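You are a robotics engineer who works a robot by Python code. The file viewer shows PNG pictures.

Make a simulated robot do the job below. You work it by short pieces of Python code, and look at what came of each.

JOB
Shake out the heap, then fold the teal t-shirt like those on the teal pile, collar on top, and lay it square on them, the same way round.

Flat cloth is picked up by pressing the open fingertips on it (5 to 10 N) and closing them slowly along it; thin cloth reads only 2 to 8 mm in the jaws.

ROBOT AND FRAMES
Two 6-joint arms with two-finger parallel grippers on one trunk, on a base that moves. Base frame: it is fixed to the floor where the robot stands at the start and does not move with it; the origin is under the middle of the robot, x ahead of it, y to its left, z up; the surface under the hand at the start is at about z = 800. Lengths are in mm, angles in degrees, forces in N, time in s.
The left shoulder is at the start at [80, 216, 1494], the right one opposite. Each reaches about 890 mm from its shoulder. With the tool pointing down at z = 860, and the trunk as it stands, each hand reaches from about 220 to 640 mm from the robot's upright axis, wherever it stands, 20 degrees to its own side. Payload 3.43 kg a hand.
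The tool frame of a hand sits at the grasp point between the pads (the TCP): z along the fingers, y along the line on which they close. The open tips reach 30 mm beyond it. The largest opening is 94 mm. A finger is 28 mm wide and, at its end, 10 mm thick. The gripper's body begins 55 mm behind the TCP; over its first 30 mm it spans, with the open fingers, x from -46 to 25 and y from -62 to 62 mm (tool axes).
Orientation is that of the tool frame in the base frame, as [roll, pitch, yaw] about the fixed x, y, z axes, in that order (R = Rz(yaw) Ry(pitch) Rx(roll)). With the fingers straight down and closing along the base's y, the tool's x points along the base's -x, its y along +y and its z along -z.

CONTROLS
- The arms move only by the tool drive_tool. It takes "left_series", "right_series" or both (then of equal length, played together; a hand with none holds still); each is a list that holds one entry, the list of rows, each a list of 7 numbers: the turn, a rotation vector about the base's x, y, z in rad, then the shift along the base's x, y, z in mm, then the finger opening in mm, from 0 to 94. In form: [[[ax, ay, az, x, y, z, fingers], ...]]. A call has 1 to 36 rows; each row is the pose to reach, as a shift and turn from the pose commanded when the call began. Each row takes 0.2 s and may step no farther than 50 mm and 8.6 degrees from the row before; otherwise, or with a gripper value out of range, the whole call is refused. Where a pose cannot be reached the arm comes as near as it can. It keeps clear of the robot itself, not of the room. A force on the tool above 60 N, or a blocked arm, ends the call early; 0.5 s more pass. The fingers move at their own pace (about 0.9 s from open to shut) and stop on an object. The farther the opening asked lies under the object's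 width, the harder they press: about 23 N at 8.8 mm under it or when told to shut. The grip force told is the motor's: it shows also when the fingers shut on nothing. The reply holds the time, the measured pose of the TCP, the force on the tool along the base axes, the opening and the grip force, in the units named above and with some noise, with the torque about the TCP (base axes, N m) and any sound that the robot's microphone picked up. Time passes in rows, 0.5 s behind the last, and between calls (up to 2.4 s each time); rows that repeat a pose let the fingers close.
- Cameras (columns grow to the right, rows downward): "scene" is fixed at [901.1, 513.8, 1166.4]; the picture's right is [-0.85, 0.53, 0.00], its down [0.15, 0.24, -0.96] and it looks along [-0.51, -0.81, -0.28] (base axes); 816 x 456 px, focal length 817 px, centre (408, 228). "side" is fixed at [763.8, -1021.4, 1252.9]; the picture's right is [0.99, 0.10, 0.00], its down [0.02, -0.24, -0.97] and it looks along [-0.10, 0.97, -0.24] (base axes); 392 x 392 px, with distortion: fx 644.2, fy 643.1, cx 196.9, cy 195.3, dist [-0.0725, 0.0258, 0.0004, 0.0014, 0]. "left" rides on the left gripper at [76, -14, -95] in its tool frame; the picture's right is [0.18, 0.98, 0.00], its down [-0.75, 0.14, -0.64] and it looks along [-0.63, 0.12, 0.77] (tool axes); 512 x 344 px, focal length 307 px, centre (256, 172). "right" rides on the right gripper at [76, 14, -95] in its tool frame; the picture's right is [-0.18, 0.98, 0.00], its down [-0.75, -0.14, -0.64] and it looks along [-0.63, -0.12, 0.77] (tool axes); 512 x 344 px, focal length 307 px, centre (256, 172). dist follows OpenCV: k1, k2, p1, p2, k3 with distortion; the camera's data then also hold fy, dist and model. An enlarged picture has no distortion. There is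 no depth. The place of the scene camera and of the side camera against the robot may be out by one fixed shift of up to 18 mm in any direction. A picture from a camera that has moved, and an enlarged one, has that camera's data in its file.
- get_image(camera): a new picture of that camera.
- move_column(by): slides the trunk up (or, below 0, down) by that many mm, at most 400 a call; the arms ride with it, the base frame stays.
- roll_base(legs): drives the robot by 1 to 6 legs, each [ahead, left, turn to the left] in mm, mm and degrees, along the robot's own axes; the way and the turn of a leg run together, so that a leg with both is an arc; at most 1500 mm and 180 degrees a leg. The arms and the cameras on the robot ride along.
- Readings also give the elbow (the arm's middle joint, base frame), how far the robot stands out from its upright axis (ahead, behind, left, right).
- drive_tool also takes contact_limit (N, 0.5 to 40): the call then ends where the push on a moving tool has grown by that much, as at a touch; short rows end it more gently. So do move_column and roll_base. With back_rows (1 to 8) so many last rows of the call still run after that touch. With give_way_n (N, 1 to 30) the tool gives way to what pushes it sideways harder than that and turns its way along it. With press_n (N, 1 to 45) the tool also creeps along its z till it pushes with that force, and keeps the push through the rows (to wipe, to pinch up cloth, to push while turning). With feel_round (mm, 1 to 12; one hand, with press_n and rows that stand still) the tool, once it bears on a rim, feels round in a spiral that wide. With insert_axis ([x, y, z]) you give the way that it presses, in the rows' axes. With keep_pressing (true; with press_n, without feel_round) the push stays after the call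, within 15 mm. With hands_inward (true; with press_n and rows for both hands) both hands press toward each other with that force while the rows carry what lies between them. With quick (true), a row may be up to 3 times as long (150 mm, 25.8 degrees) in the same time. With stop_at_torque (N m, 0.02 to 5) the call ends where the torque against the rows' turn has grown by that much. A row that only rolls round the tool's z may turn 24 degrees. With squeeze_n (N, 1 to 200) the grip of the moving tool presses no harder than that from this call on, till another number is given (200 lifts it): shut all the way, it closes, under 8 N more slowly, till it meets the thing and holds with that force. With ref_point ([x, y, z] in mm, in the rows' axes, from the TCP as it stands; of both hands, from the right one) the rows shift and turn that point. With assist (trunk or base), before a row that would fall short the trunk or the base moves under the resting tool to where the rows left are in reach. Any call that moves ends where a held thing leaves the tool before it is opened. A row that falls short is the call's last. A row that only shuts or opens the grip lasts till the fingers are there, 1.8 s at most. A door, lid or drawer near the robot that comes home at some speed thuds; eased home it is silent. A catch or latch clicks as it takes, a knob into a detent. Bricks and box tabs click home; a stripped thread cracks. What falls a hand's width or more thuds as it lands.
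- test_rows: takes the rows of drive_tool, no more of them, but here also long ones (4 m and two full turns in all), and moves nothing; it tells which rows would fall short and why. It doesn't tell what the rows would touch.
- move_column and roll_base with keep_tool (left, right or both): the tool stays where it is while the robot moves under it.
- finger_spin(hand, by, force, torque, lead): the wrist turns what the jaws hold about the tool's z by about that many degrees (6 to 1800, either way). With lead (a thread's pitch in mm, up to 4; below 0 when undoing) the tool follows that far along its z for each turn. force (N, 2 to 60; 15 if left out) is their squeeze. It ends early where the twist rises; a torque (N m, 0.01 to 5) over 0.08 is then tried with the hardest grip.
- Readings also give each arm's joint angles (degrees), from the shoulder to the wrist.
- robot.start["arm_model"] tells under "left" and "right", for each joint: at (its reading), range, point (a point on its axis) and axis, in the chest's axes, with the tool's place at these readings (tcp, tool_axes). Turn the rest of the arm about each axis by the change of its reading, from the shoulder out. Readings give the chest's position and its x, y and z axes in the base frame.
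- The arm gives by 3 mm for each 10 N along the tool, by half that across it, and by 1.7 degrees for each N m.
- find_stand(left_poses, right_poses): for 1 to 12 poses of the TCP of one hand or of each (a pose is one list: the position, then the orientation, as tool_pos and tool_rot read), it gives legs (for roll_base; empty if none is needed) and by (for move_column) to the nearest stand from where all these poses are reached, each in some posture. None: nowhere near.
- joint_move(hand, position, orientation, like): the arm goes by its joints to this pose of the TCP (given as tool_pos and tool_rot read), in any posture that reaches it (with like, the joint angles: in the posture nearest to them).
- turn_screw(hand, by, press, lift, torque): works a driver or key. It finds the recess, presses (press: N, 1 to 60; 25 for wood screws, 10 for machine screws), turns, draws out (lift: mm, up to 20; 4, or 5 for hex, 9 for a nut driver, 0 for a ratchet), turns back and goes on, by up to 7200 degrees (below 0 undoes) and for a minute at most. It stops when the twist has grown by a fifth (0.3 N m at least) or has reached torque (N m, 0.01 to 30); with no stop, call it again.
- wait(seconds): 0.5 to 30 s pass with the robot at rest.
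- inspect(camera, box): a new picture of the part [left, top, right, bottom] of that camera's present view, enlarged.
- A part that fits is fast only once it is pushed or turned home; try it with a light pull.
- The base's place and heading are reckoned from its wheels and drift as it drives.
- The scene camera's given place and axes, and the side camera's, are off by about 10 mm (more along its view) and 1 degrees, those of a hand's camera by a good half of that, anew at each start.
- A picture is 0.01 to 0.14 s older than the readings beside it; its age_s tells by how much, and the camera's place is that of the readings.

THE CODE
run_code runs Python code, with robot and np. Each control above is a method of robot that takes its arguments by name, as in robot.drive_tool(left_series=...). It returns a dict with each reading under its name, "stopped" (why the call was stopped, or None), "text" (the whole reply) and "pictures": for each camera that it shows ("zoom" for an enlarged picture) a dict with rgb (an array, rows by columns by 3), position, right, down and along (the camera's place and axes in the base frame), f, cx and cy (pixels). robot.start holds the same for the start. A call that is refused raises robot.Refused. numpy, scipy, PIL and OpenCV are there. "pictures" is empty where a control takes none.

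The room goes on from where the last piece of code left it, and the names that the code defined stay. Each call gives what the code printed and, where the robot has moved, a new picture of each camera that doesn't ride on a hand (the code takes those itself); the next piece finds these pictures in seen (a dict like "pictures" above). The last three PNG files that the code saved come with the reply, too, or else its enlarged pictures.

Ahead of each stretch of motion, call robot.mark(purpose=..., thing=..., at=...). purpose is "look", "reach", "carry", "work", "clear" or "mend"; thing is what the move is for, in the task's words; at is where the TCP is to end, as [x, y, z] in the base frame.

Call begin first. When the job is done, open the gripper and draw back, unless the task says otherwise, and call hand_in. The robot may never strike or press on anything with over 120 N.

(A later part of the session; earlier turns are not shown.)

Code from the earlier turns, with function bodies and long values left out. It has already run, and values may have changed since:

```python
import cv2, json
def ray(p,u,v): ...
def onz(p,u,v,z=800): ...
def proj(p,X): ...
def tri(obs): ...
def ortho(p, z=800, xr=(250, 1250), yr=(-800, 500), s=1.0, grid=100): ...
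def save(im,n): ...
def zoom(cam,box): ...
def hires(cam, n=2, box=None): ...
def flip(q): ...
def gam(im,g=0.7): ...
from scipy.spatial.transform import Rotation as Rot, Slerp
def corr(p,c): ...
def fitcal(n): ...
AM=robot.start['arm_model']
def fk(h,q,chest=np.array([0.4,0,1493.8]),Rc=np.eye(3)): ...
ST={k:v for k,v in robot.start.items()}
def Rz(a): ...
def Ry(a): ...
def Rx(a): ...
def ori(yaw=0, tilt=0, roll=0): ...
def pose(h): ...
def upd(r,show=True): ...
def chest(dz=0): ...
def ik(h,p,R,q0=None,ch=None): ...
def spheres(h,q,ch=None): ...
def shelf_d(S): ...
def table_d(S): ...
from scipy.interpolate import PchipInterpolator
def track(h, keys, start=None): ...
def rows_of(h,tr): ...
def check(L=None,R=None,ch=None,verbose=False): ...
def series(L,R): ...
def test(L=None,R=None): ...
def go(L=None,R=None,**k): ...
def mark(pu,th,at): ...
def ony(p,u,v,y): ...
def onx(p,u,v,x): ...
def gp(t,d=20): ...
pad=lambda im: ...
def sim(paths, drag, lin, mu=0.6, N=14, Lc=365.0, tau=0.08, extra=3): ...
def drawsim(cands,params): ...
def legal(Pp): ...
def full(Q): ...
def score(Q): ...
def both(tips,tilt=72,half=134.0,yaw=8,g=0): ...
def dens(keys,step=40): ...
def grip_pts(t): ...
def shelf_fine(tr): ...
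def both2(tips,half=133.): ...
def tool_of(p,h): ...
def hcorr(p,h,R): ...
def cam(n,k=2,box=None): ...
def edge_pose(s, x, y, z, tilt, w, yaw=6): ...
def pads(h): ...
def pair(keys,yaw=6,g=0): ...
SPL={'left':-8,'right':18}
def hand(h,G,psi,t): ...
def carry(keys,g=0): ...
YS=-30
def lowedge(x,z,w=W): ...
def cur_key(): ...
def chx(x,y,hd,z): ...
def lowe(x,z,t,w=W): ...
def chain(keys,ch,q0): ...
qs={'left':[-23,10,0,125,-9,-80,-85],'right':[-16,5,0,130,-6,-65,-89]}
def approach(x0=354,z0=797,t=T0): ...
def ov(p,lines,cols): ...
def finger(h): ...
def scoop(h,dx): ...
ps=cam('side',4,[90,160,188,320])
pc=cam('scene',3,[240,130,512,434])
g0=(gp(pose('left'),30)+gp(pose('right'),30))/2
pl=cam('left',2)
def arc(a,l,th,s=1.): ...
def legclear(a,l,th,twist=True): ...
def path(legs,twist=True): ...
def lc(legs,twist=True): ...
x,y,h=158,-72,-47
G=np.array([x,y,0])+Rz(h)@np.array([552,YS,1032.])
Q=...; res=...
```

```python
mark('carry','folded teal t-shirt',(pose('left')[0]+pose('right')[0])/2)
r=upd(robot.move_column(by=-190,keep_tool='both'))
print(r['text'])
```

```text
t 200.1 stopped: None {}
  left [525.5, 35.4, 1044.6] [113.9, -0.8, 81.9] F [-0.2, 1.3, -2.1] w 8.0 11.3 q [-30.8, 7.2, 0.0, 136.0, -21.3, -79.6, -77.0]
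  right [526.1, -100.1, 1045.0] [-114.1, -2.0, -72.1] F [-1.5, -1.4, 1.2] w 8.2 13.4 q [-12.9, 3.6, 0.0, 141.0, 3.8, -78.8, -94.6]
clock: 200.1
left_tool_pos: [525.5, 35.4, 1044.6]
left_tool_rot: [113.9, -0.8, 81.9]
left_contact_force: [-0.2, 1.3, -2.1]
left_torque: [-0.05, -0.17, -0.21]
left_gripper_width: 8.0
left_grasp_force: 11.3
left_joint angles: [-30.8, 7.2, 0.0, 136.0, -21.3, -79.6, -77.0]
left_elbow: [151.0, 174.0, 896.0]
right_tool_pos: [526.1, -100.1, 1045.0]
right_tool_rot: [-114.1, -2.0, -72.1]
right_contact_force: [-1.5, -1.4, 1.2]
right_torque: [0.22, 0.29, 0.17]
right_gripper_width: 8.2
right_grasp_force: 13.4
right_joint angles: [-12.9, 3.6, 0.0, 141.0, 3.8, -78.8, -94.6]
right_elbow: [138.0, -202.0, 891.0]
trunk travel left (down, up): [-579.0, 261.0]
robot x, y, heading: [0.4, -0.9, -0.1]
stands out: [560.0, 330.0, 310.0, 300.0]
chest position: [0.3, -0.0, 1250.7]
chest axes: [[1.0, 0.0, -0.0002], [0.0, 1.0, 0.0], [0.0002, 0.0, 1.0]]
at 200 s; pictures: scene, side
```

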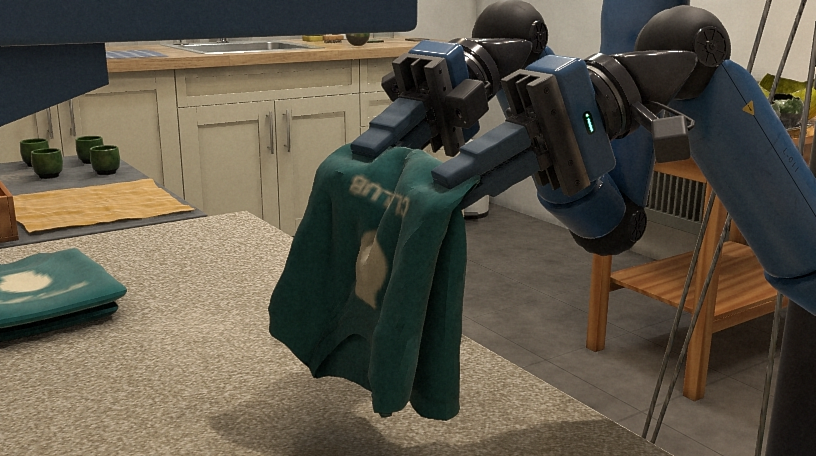

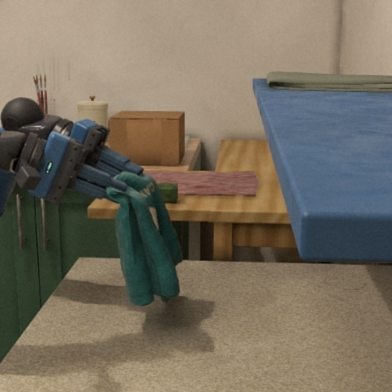

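```python
ref_scene=cam('scene',2); ref_side=cam('side',2); ref_pose={h:pose(h) for h in('left','right')}
mark('carry','folded teal t-shirt',(494,-481,1044))
r=upd(robot.roll_base(legs=[[40,-30,-27],[125,45,-20]]))
print(r['text'])
pl=cam('left',2); pr=cam('right',2)
save(gam(pl['rgb']),'a.png'); save(gam(pr['rgb']),'b.png')
```

```text
t 203.4 stopped: None {}
  left [543.7, -435.1, 1045.0] [113.8, -0.8, 35.2] F [1.2, 0.1, -1.0] w 7.8 11.0 q [-30.8, 7.1, 0.0, 135.9, -21.4, -79.4, -76.9]
  right [445.5, -528.4, 1045.2] [-114.0, -2.1, -118.8] F [-3.5, 1.2, 1.4] w 8.1 13.7 q [-12.9, 3.5, 0.0, 141.0, 3.8, -78.6, -94.7]
clock: 203.4
left_tool_pos: [543.7, -435.1, 1045.0]
left_tool_rot: [113.8, -0.8, 35.2]
left_contact_force: [1.2, 0.1, -1.0]
left_torque: [-0.03, 0.1, -0.38]
left_gripper_width: 7.8
left_grasp_force: 11.0
left_joint angles: [-30.8, 7.1, 0.0, 135.9, -21.4, -79.4, -76.9]
left_elbow: [388.0, -68.0, 896.0]
right_tool_pos: [445.5, -528.4, 1045.2]
right_tool_rot: [-114.0, -2.1, -118.8]
right_contact_force: [-3.5, 1.2, 1.4]
right_torque: [0.36, -0.18, 0.17]
right_gripper_width: 8.1
right_grasp_force: 13.7
right_joint angles: [-12.9, 3.5, 0.0, 141.0, 3.8, -78.6, -94.7]
right_elbow: [106.0, -317.0, 891.0]
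trunk travel left (down, up): [-582.0, 258.0]
robot x, y, heading: [158.8, -80.7, -46.9]
stands out: [560.0, 340.0, 350.0, 380.0]
chest position: [157.4, -77.0, 1250.7]
chest axes: [[0.6858, -0.7278, 0.0015], [0.7278, 0.6858, 0.0004], [-0.0013, 0.0008, 1.0]]
at 204 s; pictures: scene, side, a.png, b.png
```

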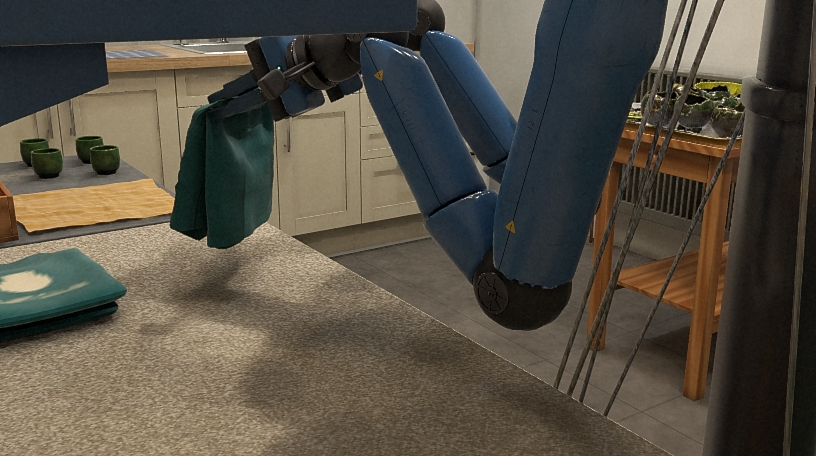

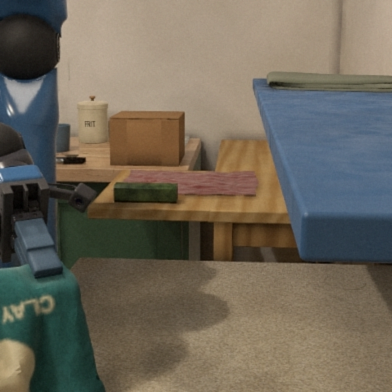

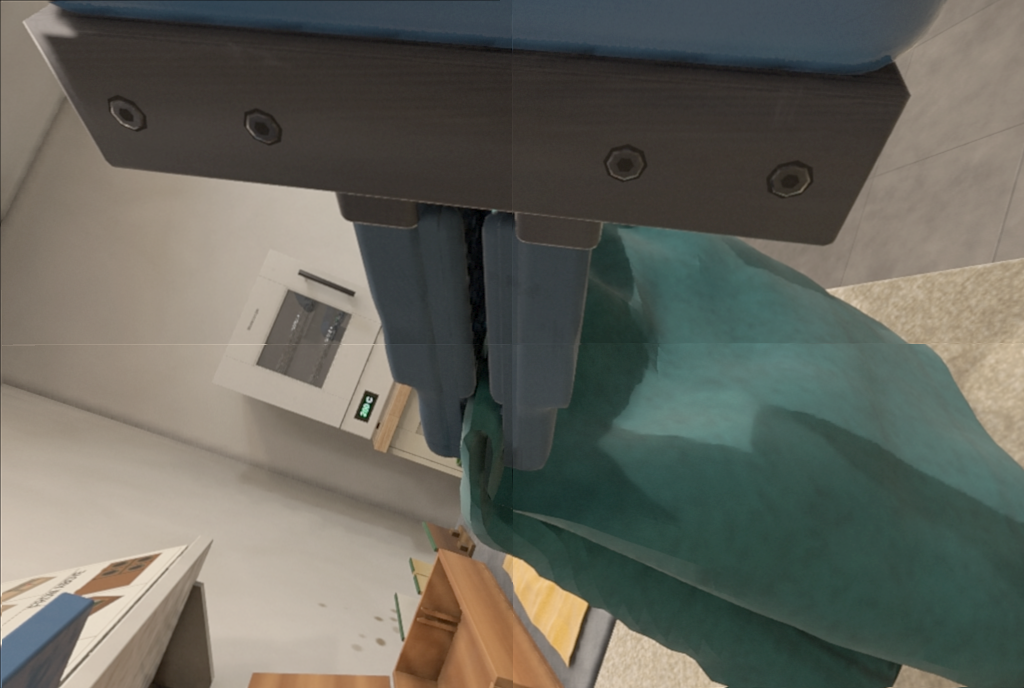

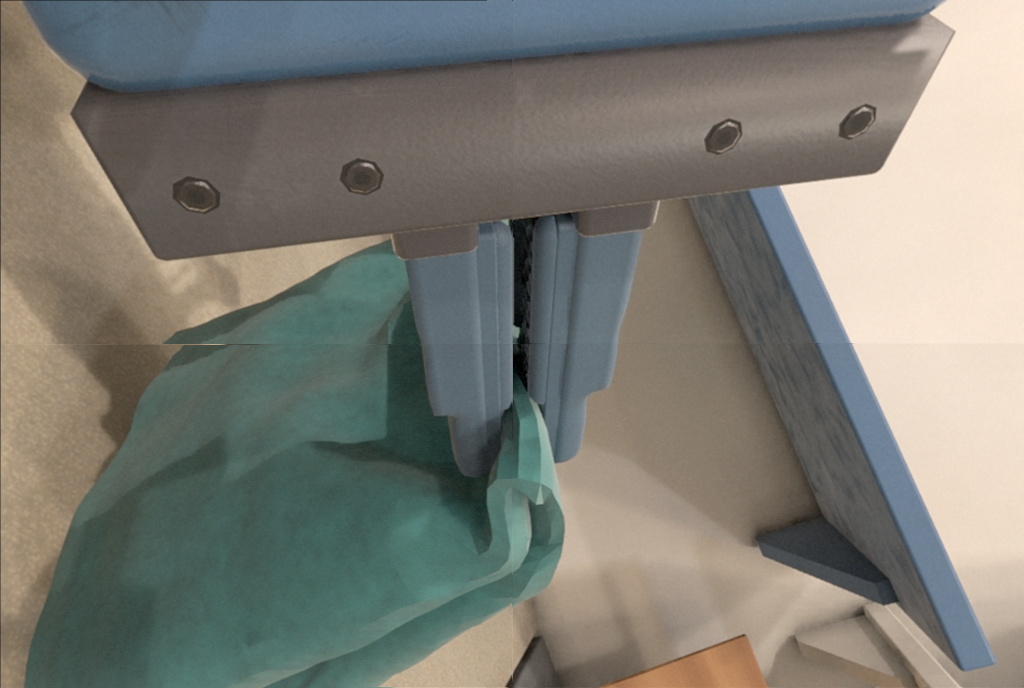

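```python
def finger_at(p,R,w):
    out=[]
    for s in(1,-1):
        out.append([p+R@np.array(v) for v in [(-14,s*w/2,30),(14,s*w/2,30),(14,s*(w/2+10),30),(-14,s*(w/2+10),30),(-14,s*w/2,30)]])
    return out
ps=cam('side',6,[0,225,65,290]); pc=cam('scene',6,[180,60,316,136])
fs=finger('left')+finger('right'); cs=[(255,255,0)]*4
def up(p,k):
    q=dict(p); q['rgb']=cv2.resize(p['rgb'],None,fx=k,fy=k,interpolation=cv2.INTER_CUBIC); q['f']=p['f']*k; q['cx']=p['cx']*k+(k-1)/2; q['cy']=p['cy']*k+(k-1)/2; return q
save(ov(up(ps,2),fs,cs),'a.png'); save(ov(pc,fs,cs),'b.png')
f0=finger_at(*ref_pose['left'],8)+finger_at(*ref_pose['right'],8)
A=ov(up(ref_side,4),f0,cs)[1200:1700,600:1300]; B=ov(up(ref_scene,2),f0,cs)[400:900,1300:2100]
save(np.hstack([A,B]),'c.png')
```

```text
at 207 s; pictures: a.png, b.png, c.png
```

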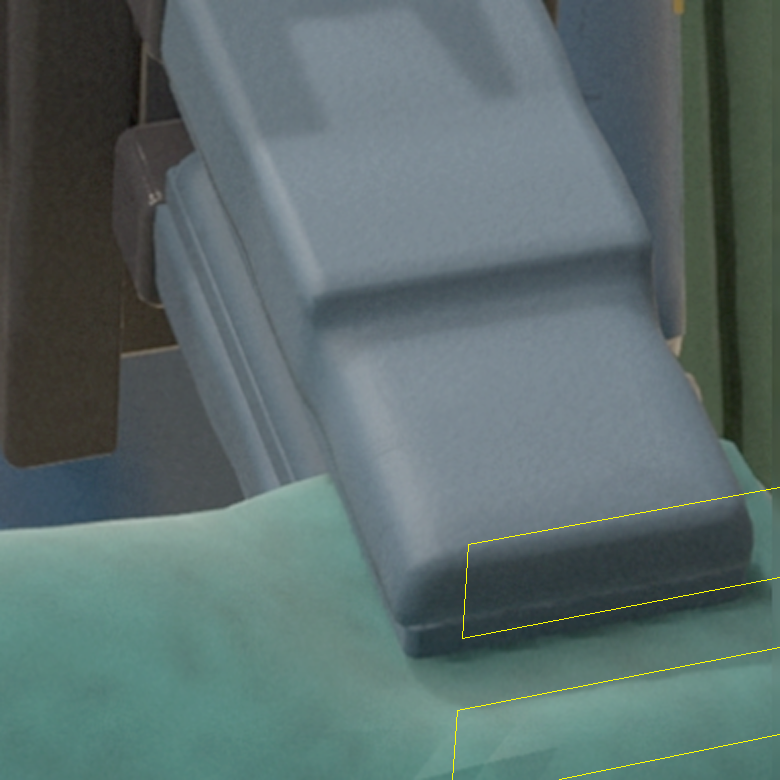

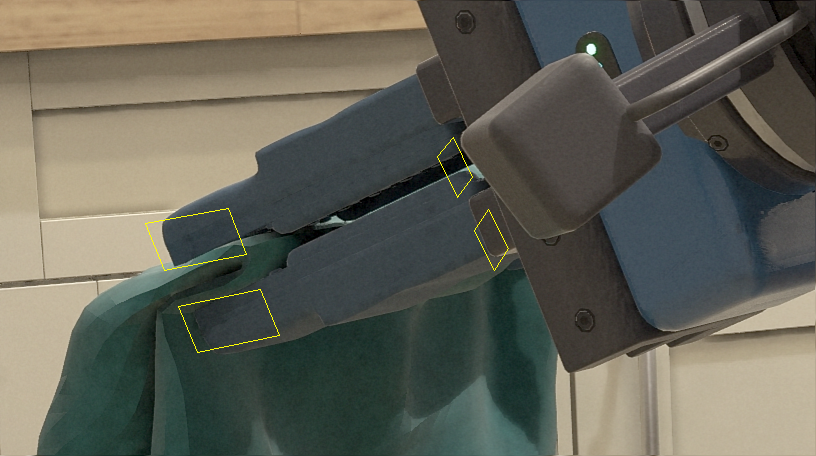

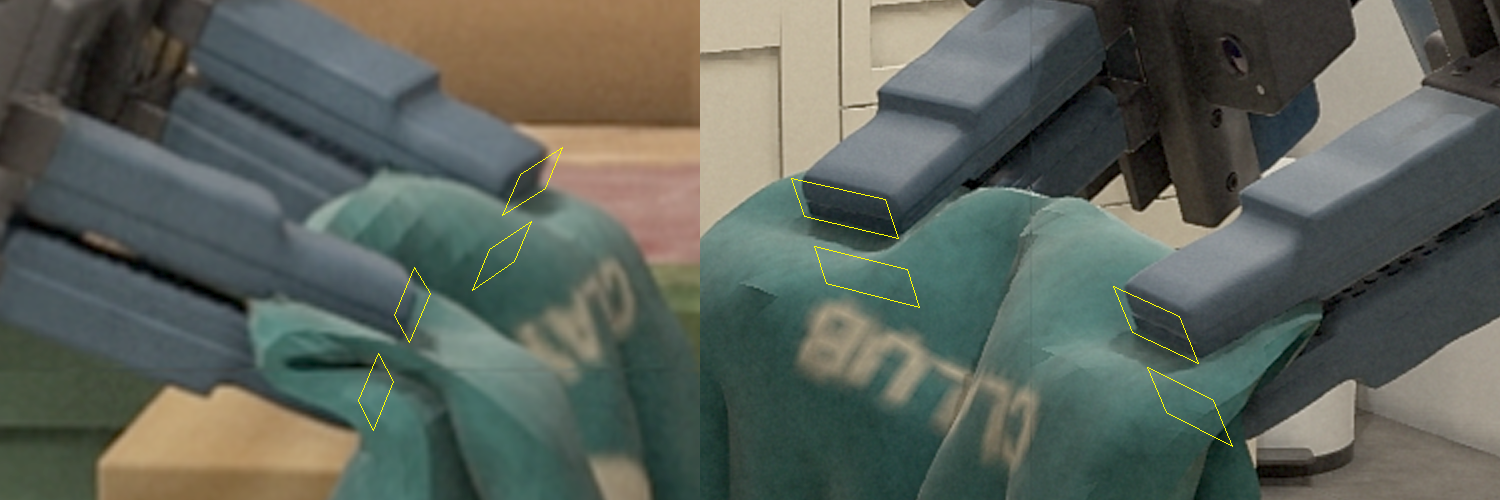

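```python
OFF=np.array([4.5,4.,0])   # told = true + OFF
def hand2(h,G,psi,t,hv):
    s=1 if h=='left' else -1
    Rm=Rz(psi)@Ry(-(t-60))@ori(SPL[h],60,-s*90)
    return np.array(G,float)+Rz(psi)@np.array([0,s*hv,0.])-30*Rm[:,2],Rm
def carry2(keys):
    # keys: row,x,y,z,psi,tilt,hv,g
    k=np.array(keys,float); K=PchipInterpolator(k[:,0],k[:,1:])(np.arange(1,int(k[-1,0])+1))
    return [[hand2(h,r[:3],r[3],r[4],r[5])+(float(r[6]),) for r in K] for h in('left','right')]
def nowG():
    a,b=gp(pose('left'),30),gp(pose('right'),30); d=a-b
    return (a+b)/2,np.degrees(np.arctan2(d[1],d[0]))-90,np.linalg.norm(d)/2
G,psi,hv=nowG(); print(G,psi,hv)
u=Rz(-82.5)@np.array([1.,0,0]); C=np.array([798,-497,0.])+OFF
GF=C+u*81.5; print(GF)
L,R=carry2([(0,*G,psi,66,62,0),(2,G[0]+22,G[1]-8,1032,-50,69,62.5,0),(8,680,-556,1030,-69,77,64,0),(13,GF[0]-22,GF[1]+1,1028,-81,78,65.5,0),(16,GF[0],GF[1],1027,-82.5,78,65.5,0)])
check(L,R,verbose=True); print('fine',shelf_fine(L),shelf_fine(R)); test(L,R)
# which axes do the rows use?
for d in([0,-330,0],[330,0,0]):
    p,Rm=pose('left'); print(d,'fixed err',round(ik('left',p+d,Rm)[1]),'turned err',round(ik('left',p+Rz(-46.9)@np.array(d,float),Rm)[1]))
for d in([500,0,0],[0,-500,0]):
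    print(d,'fixed err',round(ik('left',p+d,Rm)[1]),'turned err',round(ik('left',p+Rz(-46.9)@np.array(d,float),Rm)[1]),robot.test_rows(left_series=[[[0,0,0,*d,0]]])['text'][:200])
```

```text
[ 514.48073279 -499.71357165 1032.95045845] -46.89804171701642 61.878331130248604
[ 813.13788467 -573.8027562     0.        ]
0 [  0. 189.  34.  63.] [-28.   7.   0. 135. -18. -76. -79.] [-15.   4.   0. 139.   1. -76. -93.]
1 [  0. 174.  34.  63.] [-25.   7.   0. 133. -14. -73. -82.] [-17.   4.   0. 137.  -3. -73. -91.]
2 [  0. 154.  35.  64.] [-21.   7.   0. 131.  -8. -69. -86.] [-19.   5.   0. 134.  -8. -70. -88.]
3 [  0. 131.  37.  64.] [-16.   9.   0. 127.   0. -64. -92.] [-22.   7.   0. 130. -15. -67. -83.]
4 [  0. 108.  41.  65.] [-11.  11.   0. 122.  10. -61. -99.] [-25.  10.   0. 125. -22. -65. -78.]
5 [ 0. 92. 48. 65.] [  -6.   15.    0.  116.   19.  -58. -107.] [-28.  14.   0. 119. -30. -63. -72.]
6 [ 0. 72. 57. 66.] [  -2.   18.    0.  110.   29.  -57. -115.] [-30.  17.   0. 112. -37. -62. -66.]
7 [ 0. 45. 68. 66.] [   1.   22.    0.  103.   36.  -56. -122.] [-32.  21.   0. 105. -43. -62. -61.]
8 [ 0. 25. 81. 67.] [   4.   26.    0.   96.   43.  -57. -129.] [-33.  25.   0.  98. -48. -62. -56.]
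9 [ 0. 18. 98. 68.] [   6.   31.    0.   88.   50.  -58. -136.] [-35.  30.   0.  90. -53. -63. -50.]
10 [  0.  19. 117.  69.] [   8.   36.    0.   79.   56.  -58. -143.] [-36.  34.   0.  82. -58. -63. -44.]
11 [  0.  20. 137.  69.] [  10.   40.    0.   70.   61.  -59. -149.] [-37.  39.   0.  74. -62. -64. -39.]
12 [  0.  20. 145.  62.] [  11.   44.    0.   64.   64.  -60. -153.] [-38.  42.   0.  68. -64. -64. -35.]
13 [  0.  21. 157.  58.] [  12.   46.    0.   60.   65.  -60. -156.] [-38.  44.   0.  63. -66. -64. -33.]
14 [  0.  21. 166.  54.] [  12.   48.    0.   56.   67.  -60. -158.] [-38.  46.   0.  59. -67. -64. -31.]
15 [  0.  21. 171.  52.] [  12.   49.    0.   54.   68.  -60. -160.] [-38.  47.   0.  57. -67. -64. -29.]
ik err 0.0 shelf 18 table 34 arms 52 steps [(33, np.float64(3.9)), (26, np.float64(3.9))] end q {'left': [12.0, 49.0, 0.0, 54.0, 68.0, -60.0, -160.0], 'right': [-38.0, 47.0, 0.0, 57.0, -67.0, -64.0, -29.0]}
fine 18.557301691555722 52.56283909648168
every row is in reach
[0, -330, 0] fixed err 0 turned err 0
[330, 0, 0] fixed err 0 turned err 0
[500, 0, 0] fixed err 0 turned err 100 every row is in reach
[0, -500, 0] fixed err 117 turned err 27 left hand would fall short: row 1 (row 1: the arm would meet the other arm; short by 360.0 mm and 0.0 degrees; no clear posture reaches the last pose from here; it does with the base 141.0 mm ahead an
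at 207 s; pictures: scene, side
```

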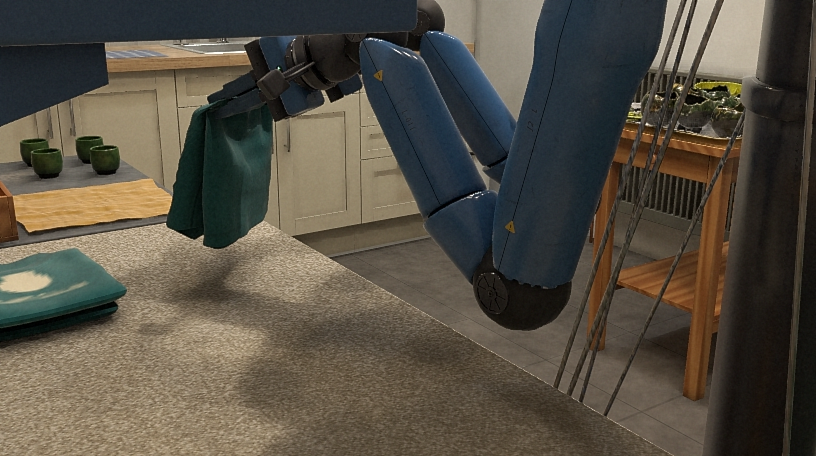

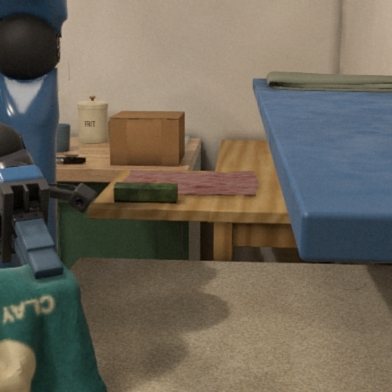

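```python
pile_ref=cam('scene',5,[0,215,163,352])
mark('carry','folded teal t-shirt to the teal pile',(L[-1][0]+R[-1][0])/2)
r=go(L,R)
print(nowG(),ST['chest position'])
pc=cam('scene',3,[0,50,272,354]); pl=cam('left',2); pr=cam('right',2)
save(gam(pc['rgb']),'a.png'); save(gam(pl['rgb']),'b.png'); save(gam(pr['rgb']),'c.png')
```

```text
t 210.9 stopped: None {}
  left [878.5, -536.1, 1032.1] [102.2, -2.2, -0.2] F [0.8, -0.6, -1.8] w 7.8 10.9 q [12.2, 48.5, 0.0, 54.9, 67.4, -60.5, -159.0]
  right [737.9, -556.1, 1033.4] [-102.9, -5.6, -155.0] F [-2.4, 1.8, 1.4] w 8.0 13.0 q [-38.3, 47.0, 0.0, 58.5, -66.9, -63.9, -30.3]
(array([ 814.15362057, -574.15118234, 1026.24969503]), np.float64(-82.29214988796647), np.float64(65.0771645821213)) [160.0, -78.4, 1250.6]
at 211 s; pictures: scene, side, a.png, b.png, c.png
```

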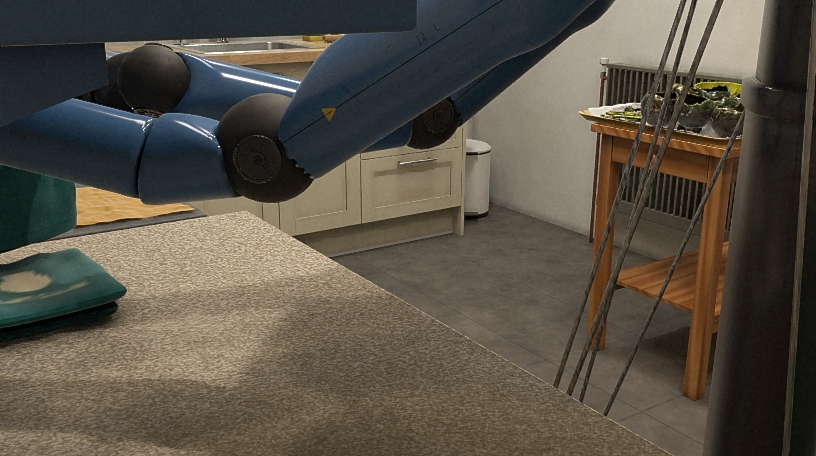

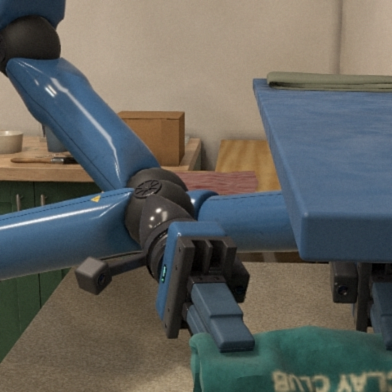

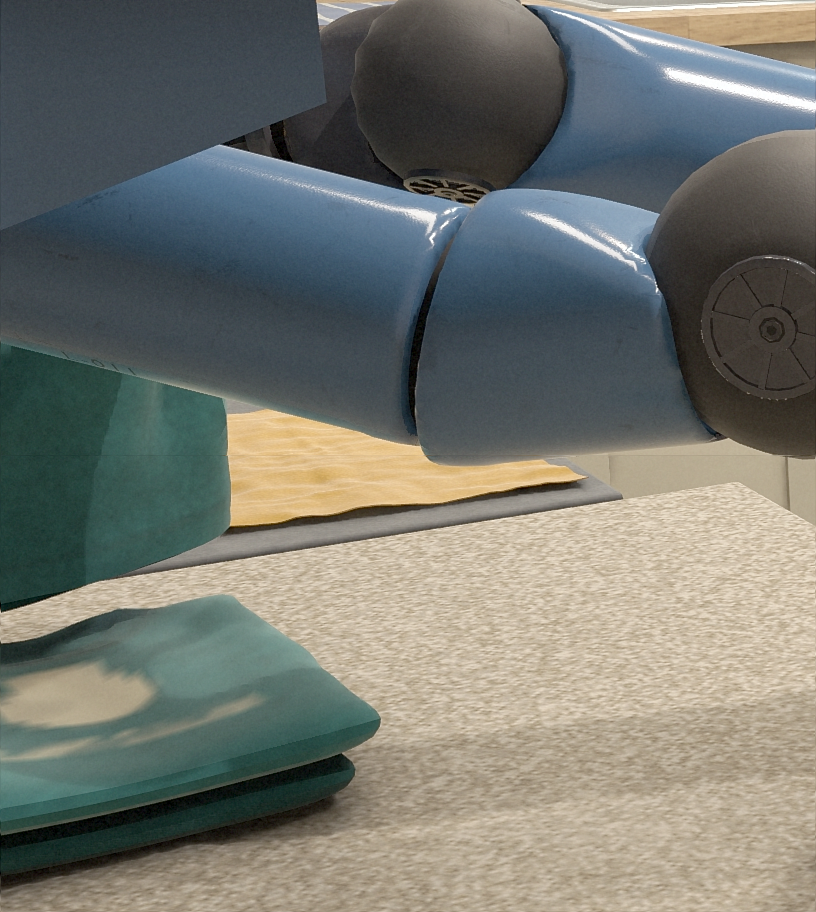

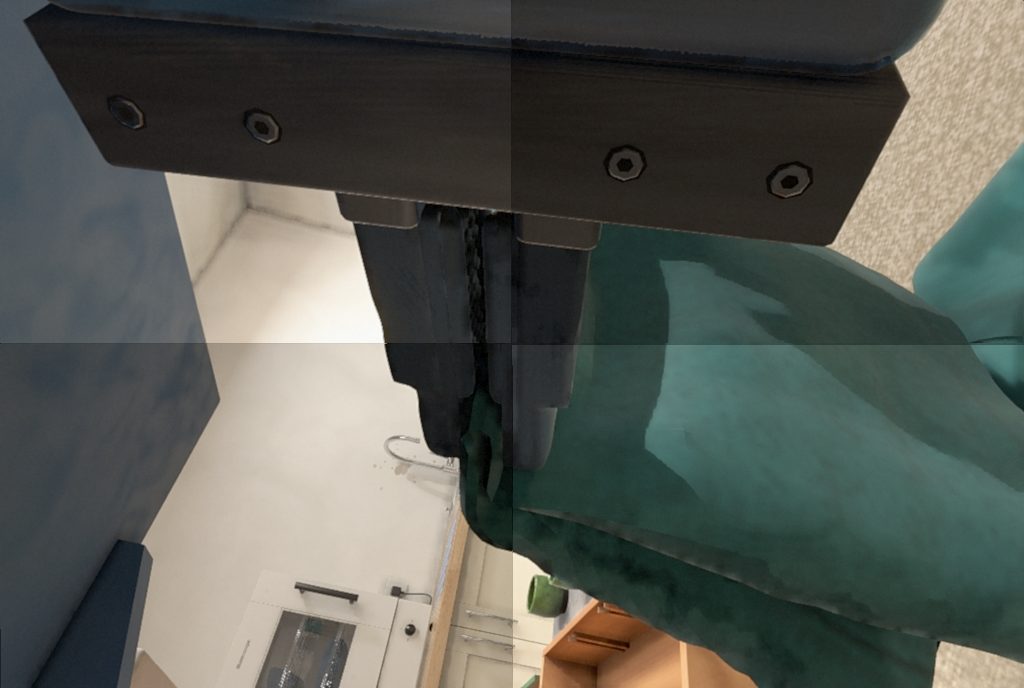

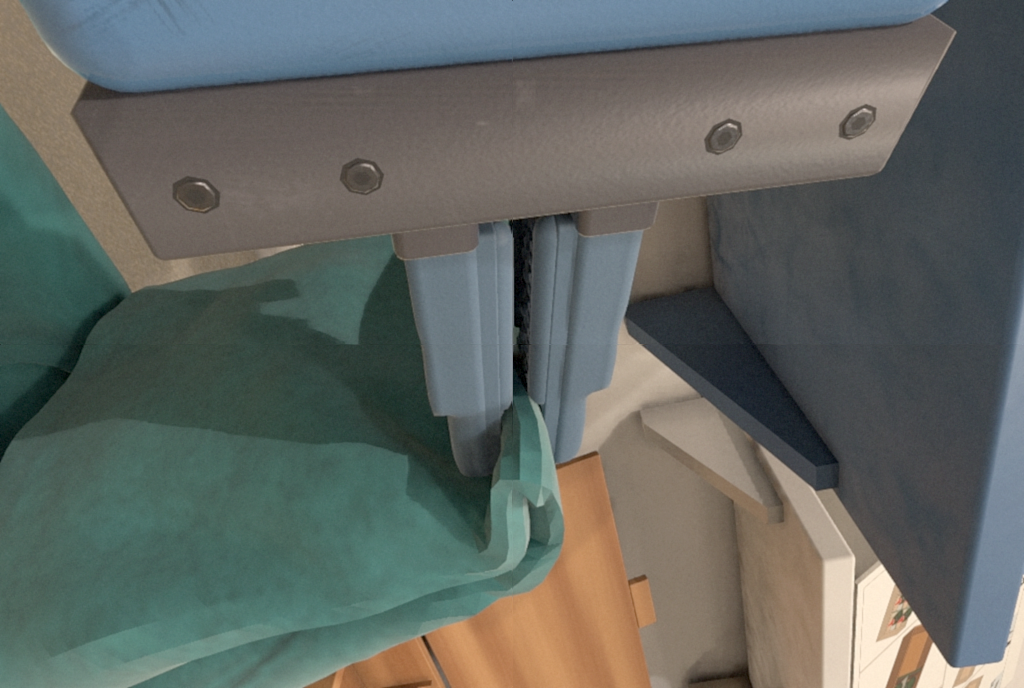

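```python
pl=cam('left',2); pr=cam('right',2); pc=cam('scene',4,[0,160,204,388])
def pf(P):  # told frame -> pile frame (along toward collar, across to the left/+x, z)
    P=np.array(P,float); d=Rz(-82.5).T@(P-C); return d.round(1)
save(gam(pl['rgb'],.6),'a.png'); save(gam(pr['rgb'],.6),'b.png'); save(gam(pc['rgb'],.6),'c.png')
for z in (828,836):
    print('L near side',[pf(onz(pl,a,b,z)) for a,b in[(1023,143),(965,215),(915,272),(913,290)]])
    print('R far side',[pf(onz(pr,a,b,z)) for a,b in[(0,108),(70,205),(130,293)]])
print(pl['position'],pr['position'],pf(nowG()[0]))
```

```text
L near side [array([  35.1, -111.9,  828. ]), array([  69.9, -109.7,  828. ]), array([ 103.8, -110. ,  828. ]), array([ 109.4, -102.4,  828. ])]
R far side [array([ -1.4,  99.5, 828. ]), array([ 43.5, 101.4, 828. ]), array([ 91.6, 101.3, 828. ])]
L near side [array([  32.5, -101.4,  836. ]), array([ 66. , -99.4, 836. ]), array([ 98.5, -99.7, 836. ]), array([103.9, -92.3, 836. ])]
R far side [array([ -1.9,  89.6, 836. ]), array([ 41.4,  91.4, 836. ]), array([ 87.8,  91.3, 836. ])]
[ 955.1070454  -439.15707265 1035.21433998] [ 629.22557188 -501.55357397 1046.92553858] [8.2000e+01 1.0000e+00 1.0262e+03]
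at 211 s; pictures: a.png, b.png, c.png
```

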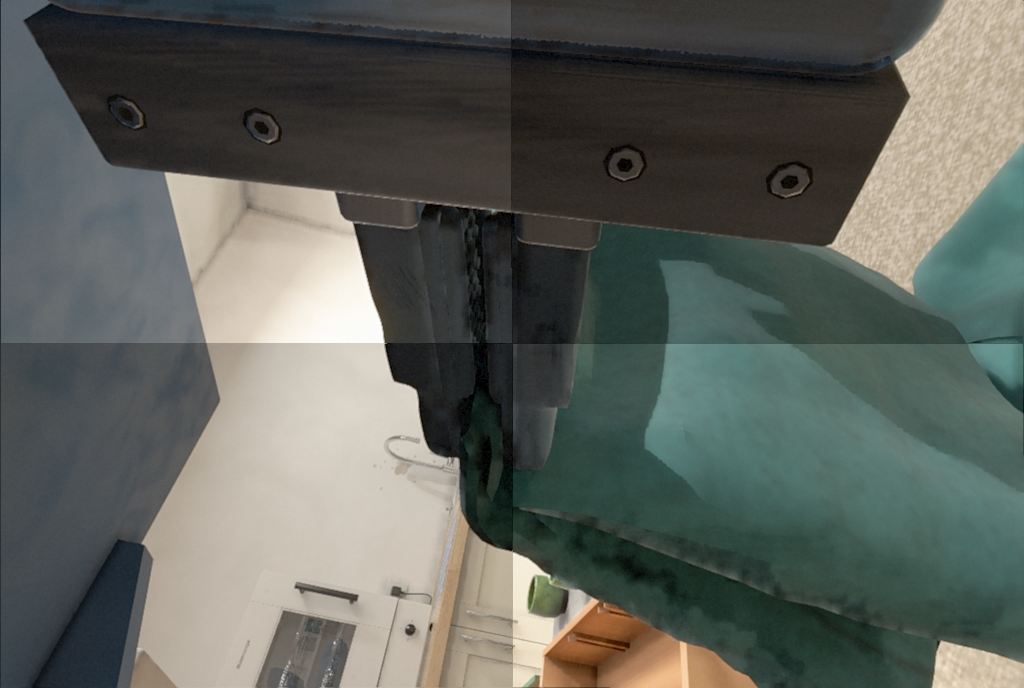

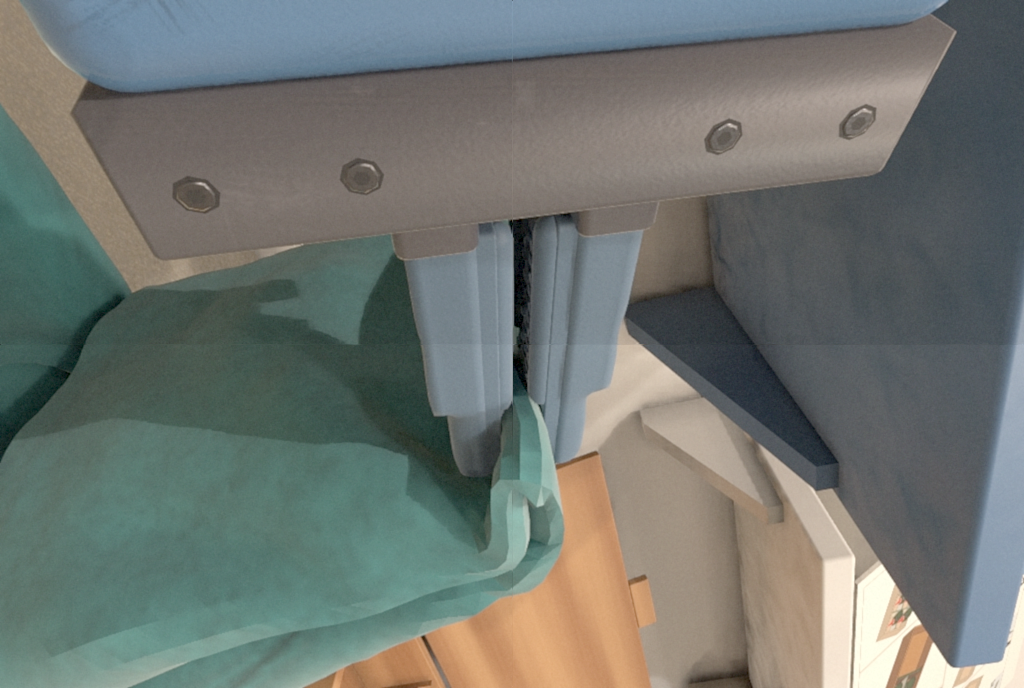

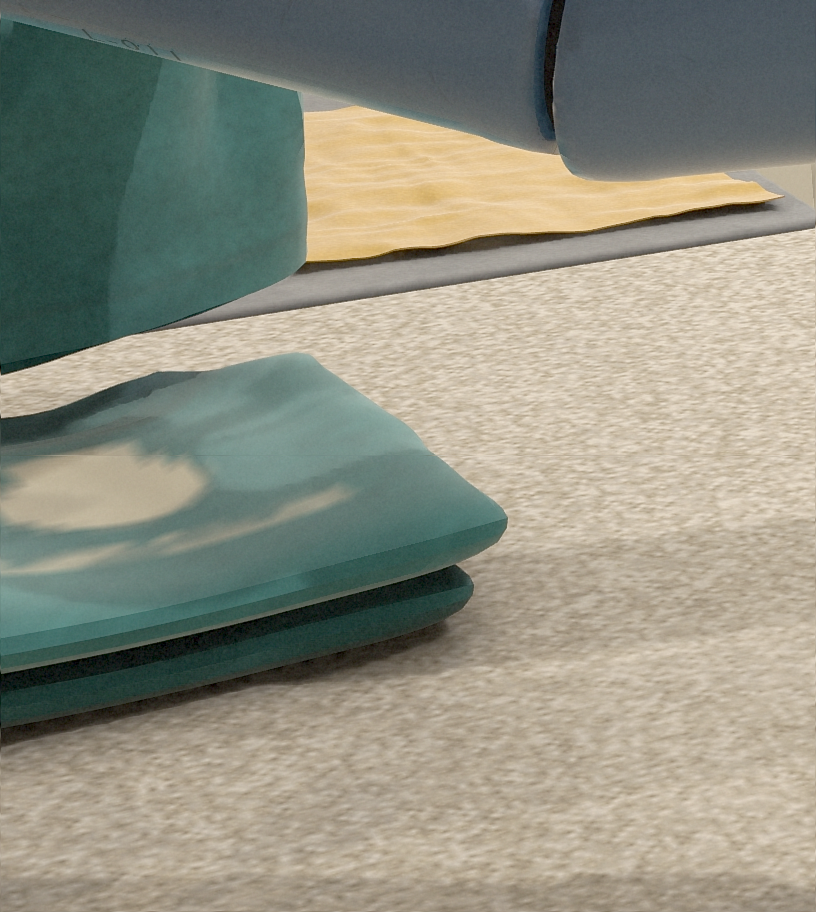

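```python
for z in (848,858,868):
    print(z,'R',[pf(onz(pr,a,b,z))[:2] for a,b in[(130,294),(95,325),(72,372),(30,420),(0,462)]])
    print(z,'L',[pf(onz(pl,a,b,z))[:2] for a,b in[(913,293),(950,318),(975,345),(1023,410)]])
    print(z,'S',[pf(onz(pc,a,b,z)+OFF)[:2] for a,b in[(303,266),(200,317),(112,338),(0,373)]])
print('pile corners scene',[pf(onz(pc,a,b,836)+OFF)[:2] for a,b in[(310,354),(160,372),(0,418),(505,512),(250,580),(0,640)]])
ps=cam('side',2,[150,220,392,392]); save(ov(up(ps,2),finger('left')+finger('right'),cs),'a.png')
```

```text
848 R [array([82.3, 75.9]), array([81. , 47.6]), array([87.7, 23.4]), array([88.6, -3.9]), array([ 91. , -22.4])]
848 L [array([ 96.3, -75.9]), array([ 88.3, -49.7]), array([ 85.7, -30.9]), array([84. ,  3.2])]
848 S [array([ 150.4, -114.4]), array([111.4, -68. ]), array([105.5, -38.5]), array([89.5, -0.6])]
858 R [array([77.4, 63.4]), array([76.2, 36.5]), array([82.6, 13.5]), array([ 83.5, -12.4]), array([ 85.7, -30. ])]
858 L [array([ 89.4, -63.4]), array([ 81.8, -38.6]), array([ 79.4, -20.8]), array([77.8, 11.5])]
858 S [array([ 116.1, -104.4]), array([ 78.2, -59.4]), array([ 72.5, -30.8]), array([57.1,  6. ])]
868 R [array([72.6, 50.9]), array([71.5, 25.4]), array([77.5,  3.6]), array([ 78.3, -20.9]), array([ 80.4, -37.6])]
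868 L [array([ 82.5, -50.9]), array([ 75.3, -27.4]), array([ 73. , -10.7]), array([71.5, 19.7])]
868 S [array([ 81.8, -94.4]), array([ 45.1, -50.7]), array([ 39.6, -23. ]), array([24.6, 12.6])]
pile corners scene [array([ 86.5, -94.7]), array([ 97.5, -49.9]), array([81.1,  3. ]), array([-97.3, -90.8]), array([-105.1,  -16. ]), array([-107.3,   48.8])]
at 211 s; pictures: a.png
```

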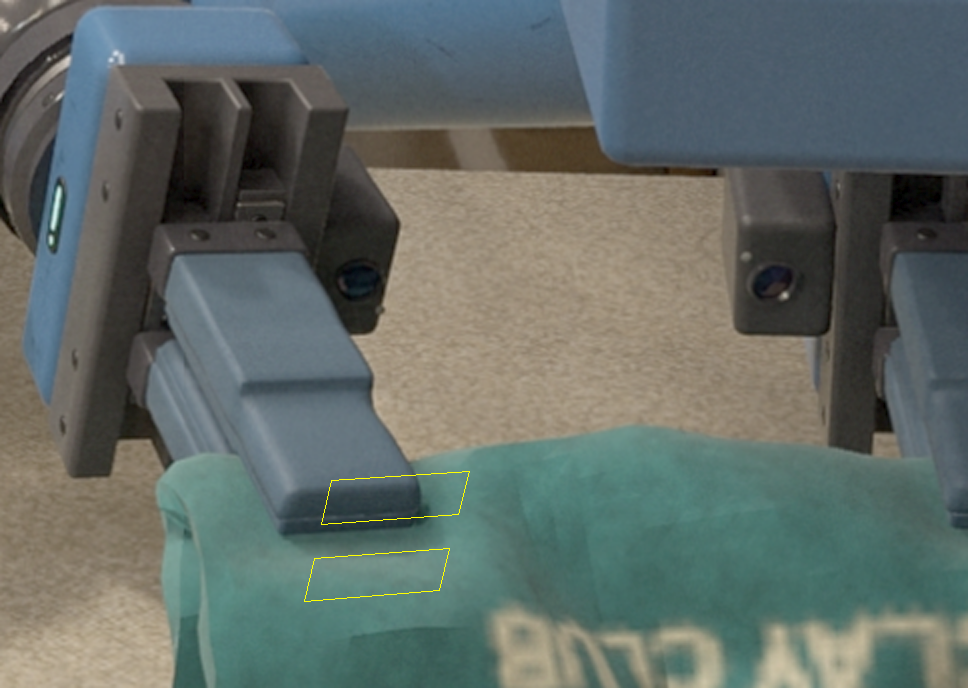

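```python
PSI=-82.0
def PG(a,l,z): return C+Rz(-82.5)@np.array([a,l,0.])+[0,0,z]
G,psi,hv=nowG()
lat=lambda a:0.0+(a-82)*0.009
ks=[(0,*G,psi,78,65.5,0)]
for n,a,h,t in[(2,78,177,78),(6,28,156,75),(10,-14,116,71),(14,-45,74,66),(18,-64,36,62)]:
    ks.append((n,*PG(a,lat(a),836+h),PSI,t,65.5,0))
L,R=carry2(ks)
check(L,R); t=robot.test_rows(**series(L,R))['text']; print(t)
if 'every row' in t:
    mark('carry','folded teal t-shirt onto the teal pile',(L[-1][0]+R[-1][0])/2)
    r=go(L,R)
    print(pf(nowG()[0]))
    pl=cam('left',2); pr=cam('right',2); pc=cam('scene',4,[0,160,204,388])
    save(gam(pl['rgb'],.6),'a.png'); save(gam(pr['rgb'],.6),'b.png'); save(gam(pc['rgb'],.6),'c.png')
```

```text
ik err 0.0 shelf 29 table 50 arms 25 steps [(16, np.float64(1.3)), (16, np.float64(1.3))] end q {'left': [22.0, 31.0, 0.0, 71.0, 56.0, -74.0, -158.0], 'right': [-50.0, 40.0, 0.0, 54.0, -59.0, -72.0, -15.0]}
every row is in reach
t 216.0 stopped: None {}
  left [858.6, -394.6, 887.2] [117.9, -0.7, -0.1] F [1.2, 1.7, -1.9] w 7.7 10.9 q [21.9, 30.7, 0.0, 70.5, 56.4, -73.9, -158.4]
  right [716.2, -414.9, 885.7] [-118.0, -0.6, -154.4] F [-1.5, 0.5, 2.3] w 8.0 13.1 q [-50.0, 40.3, 0.0, 53.5, -59.0, -72.6, -14.9]
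[-63.7  -1.1 872.4]
at 217 s; pictures: scene, side, a.png, b.png, c.png
```

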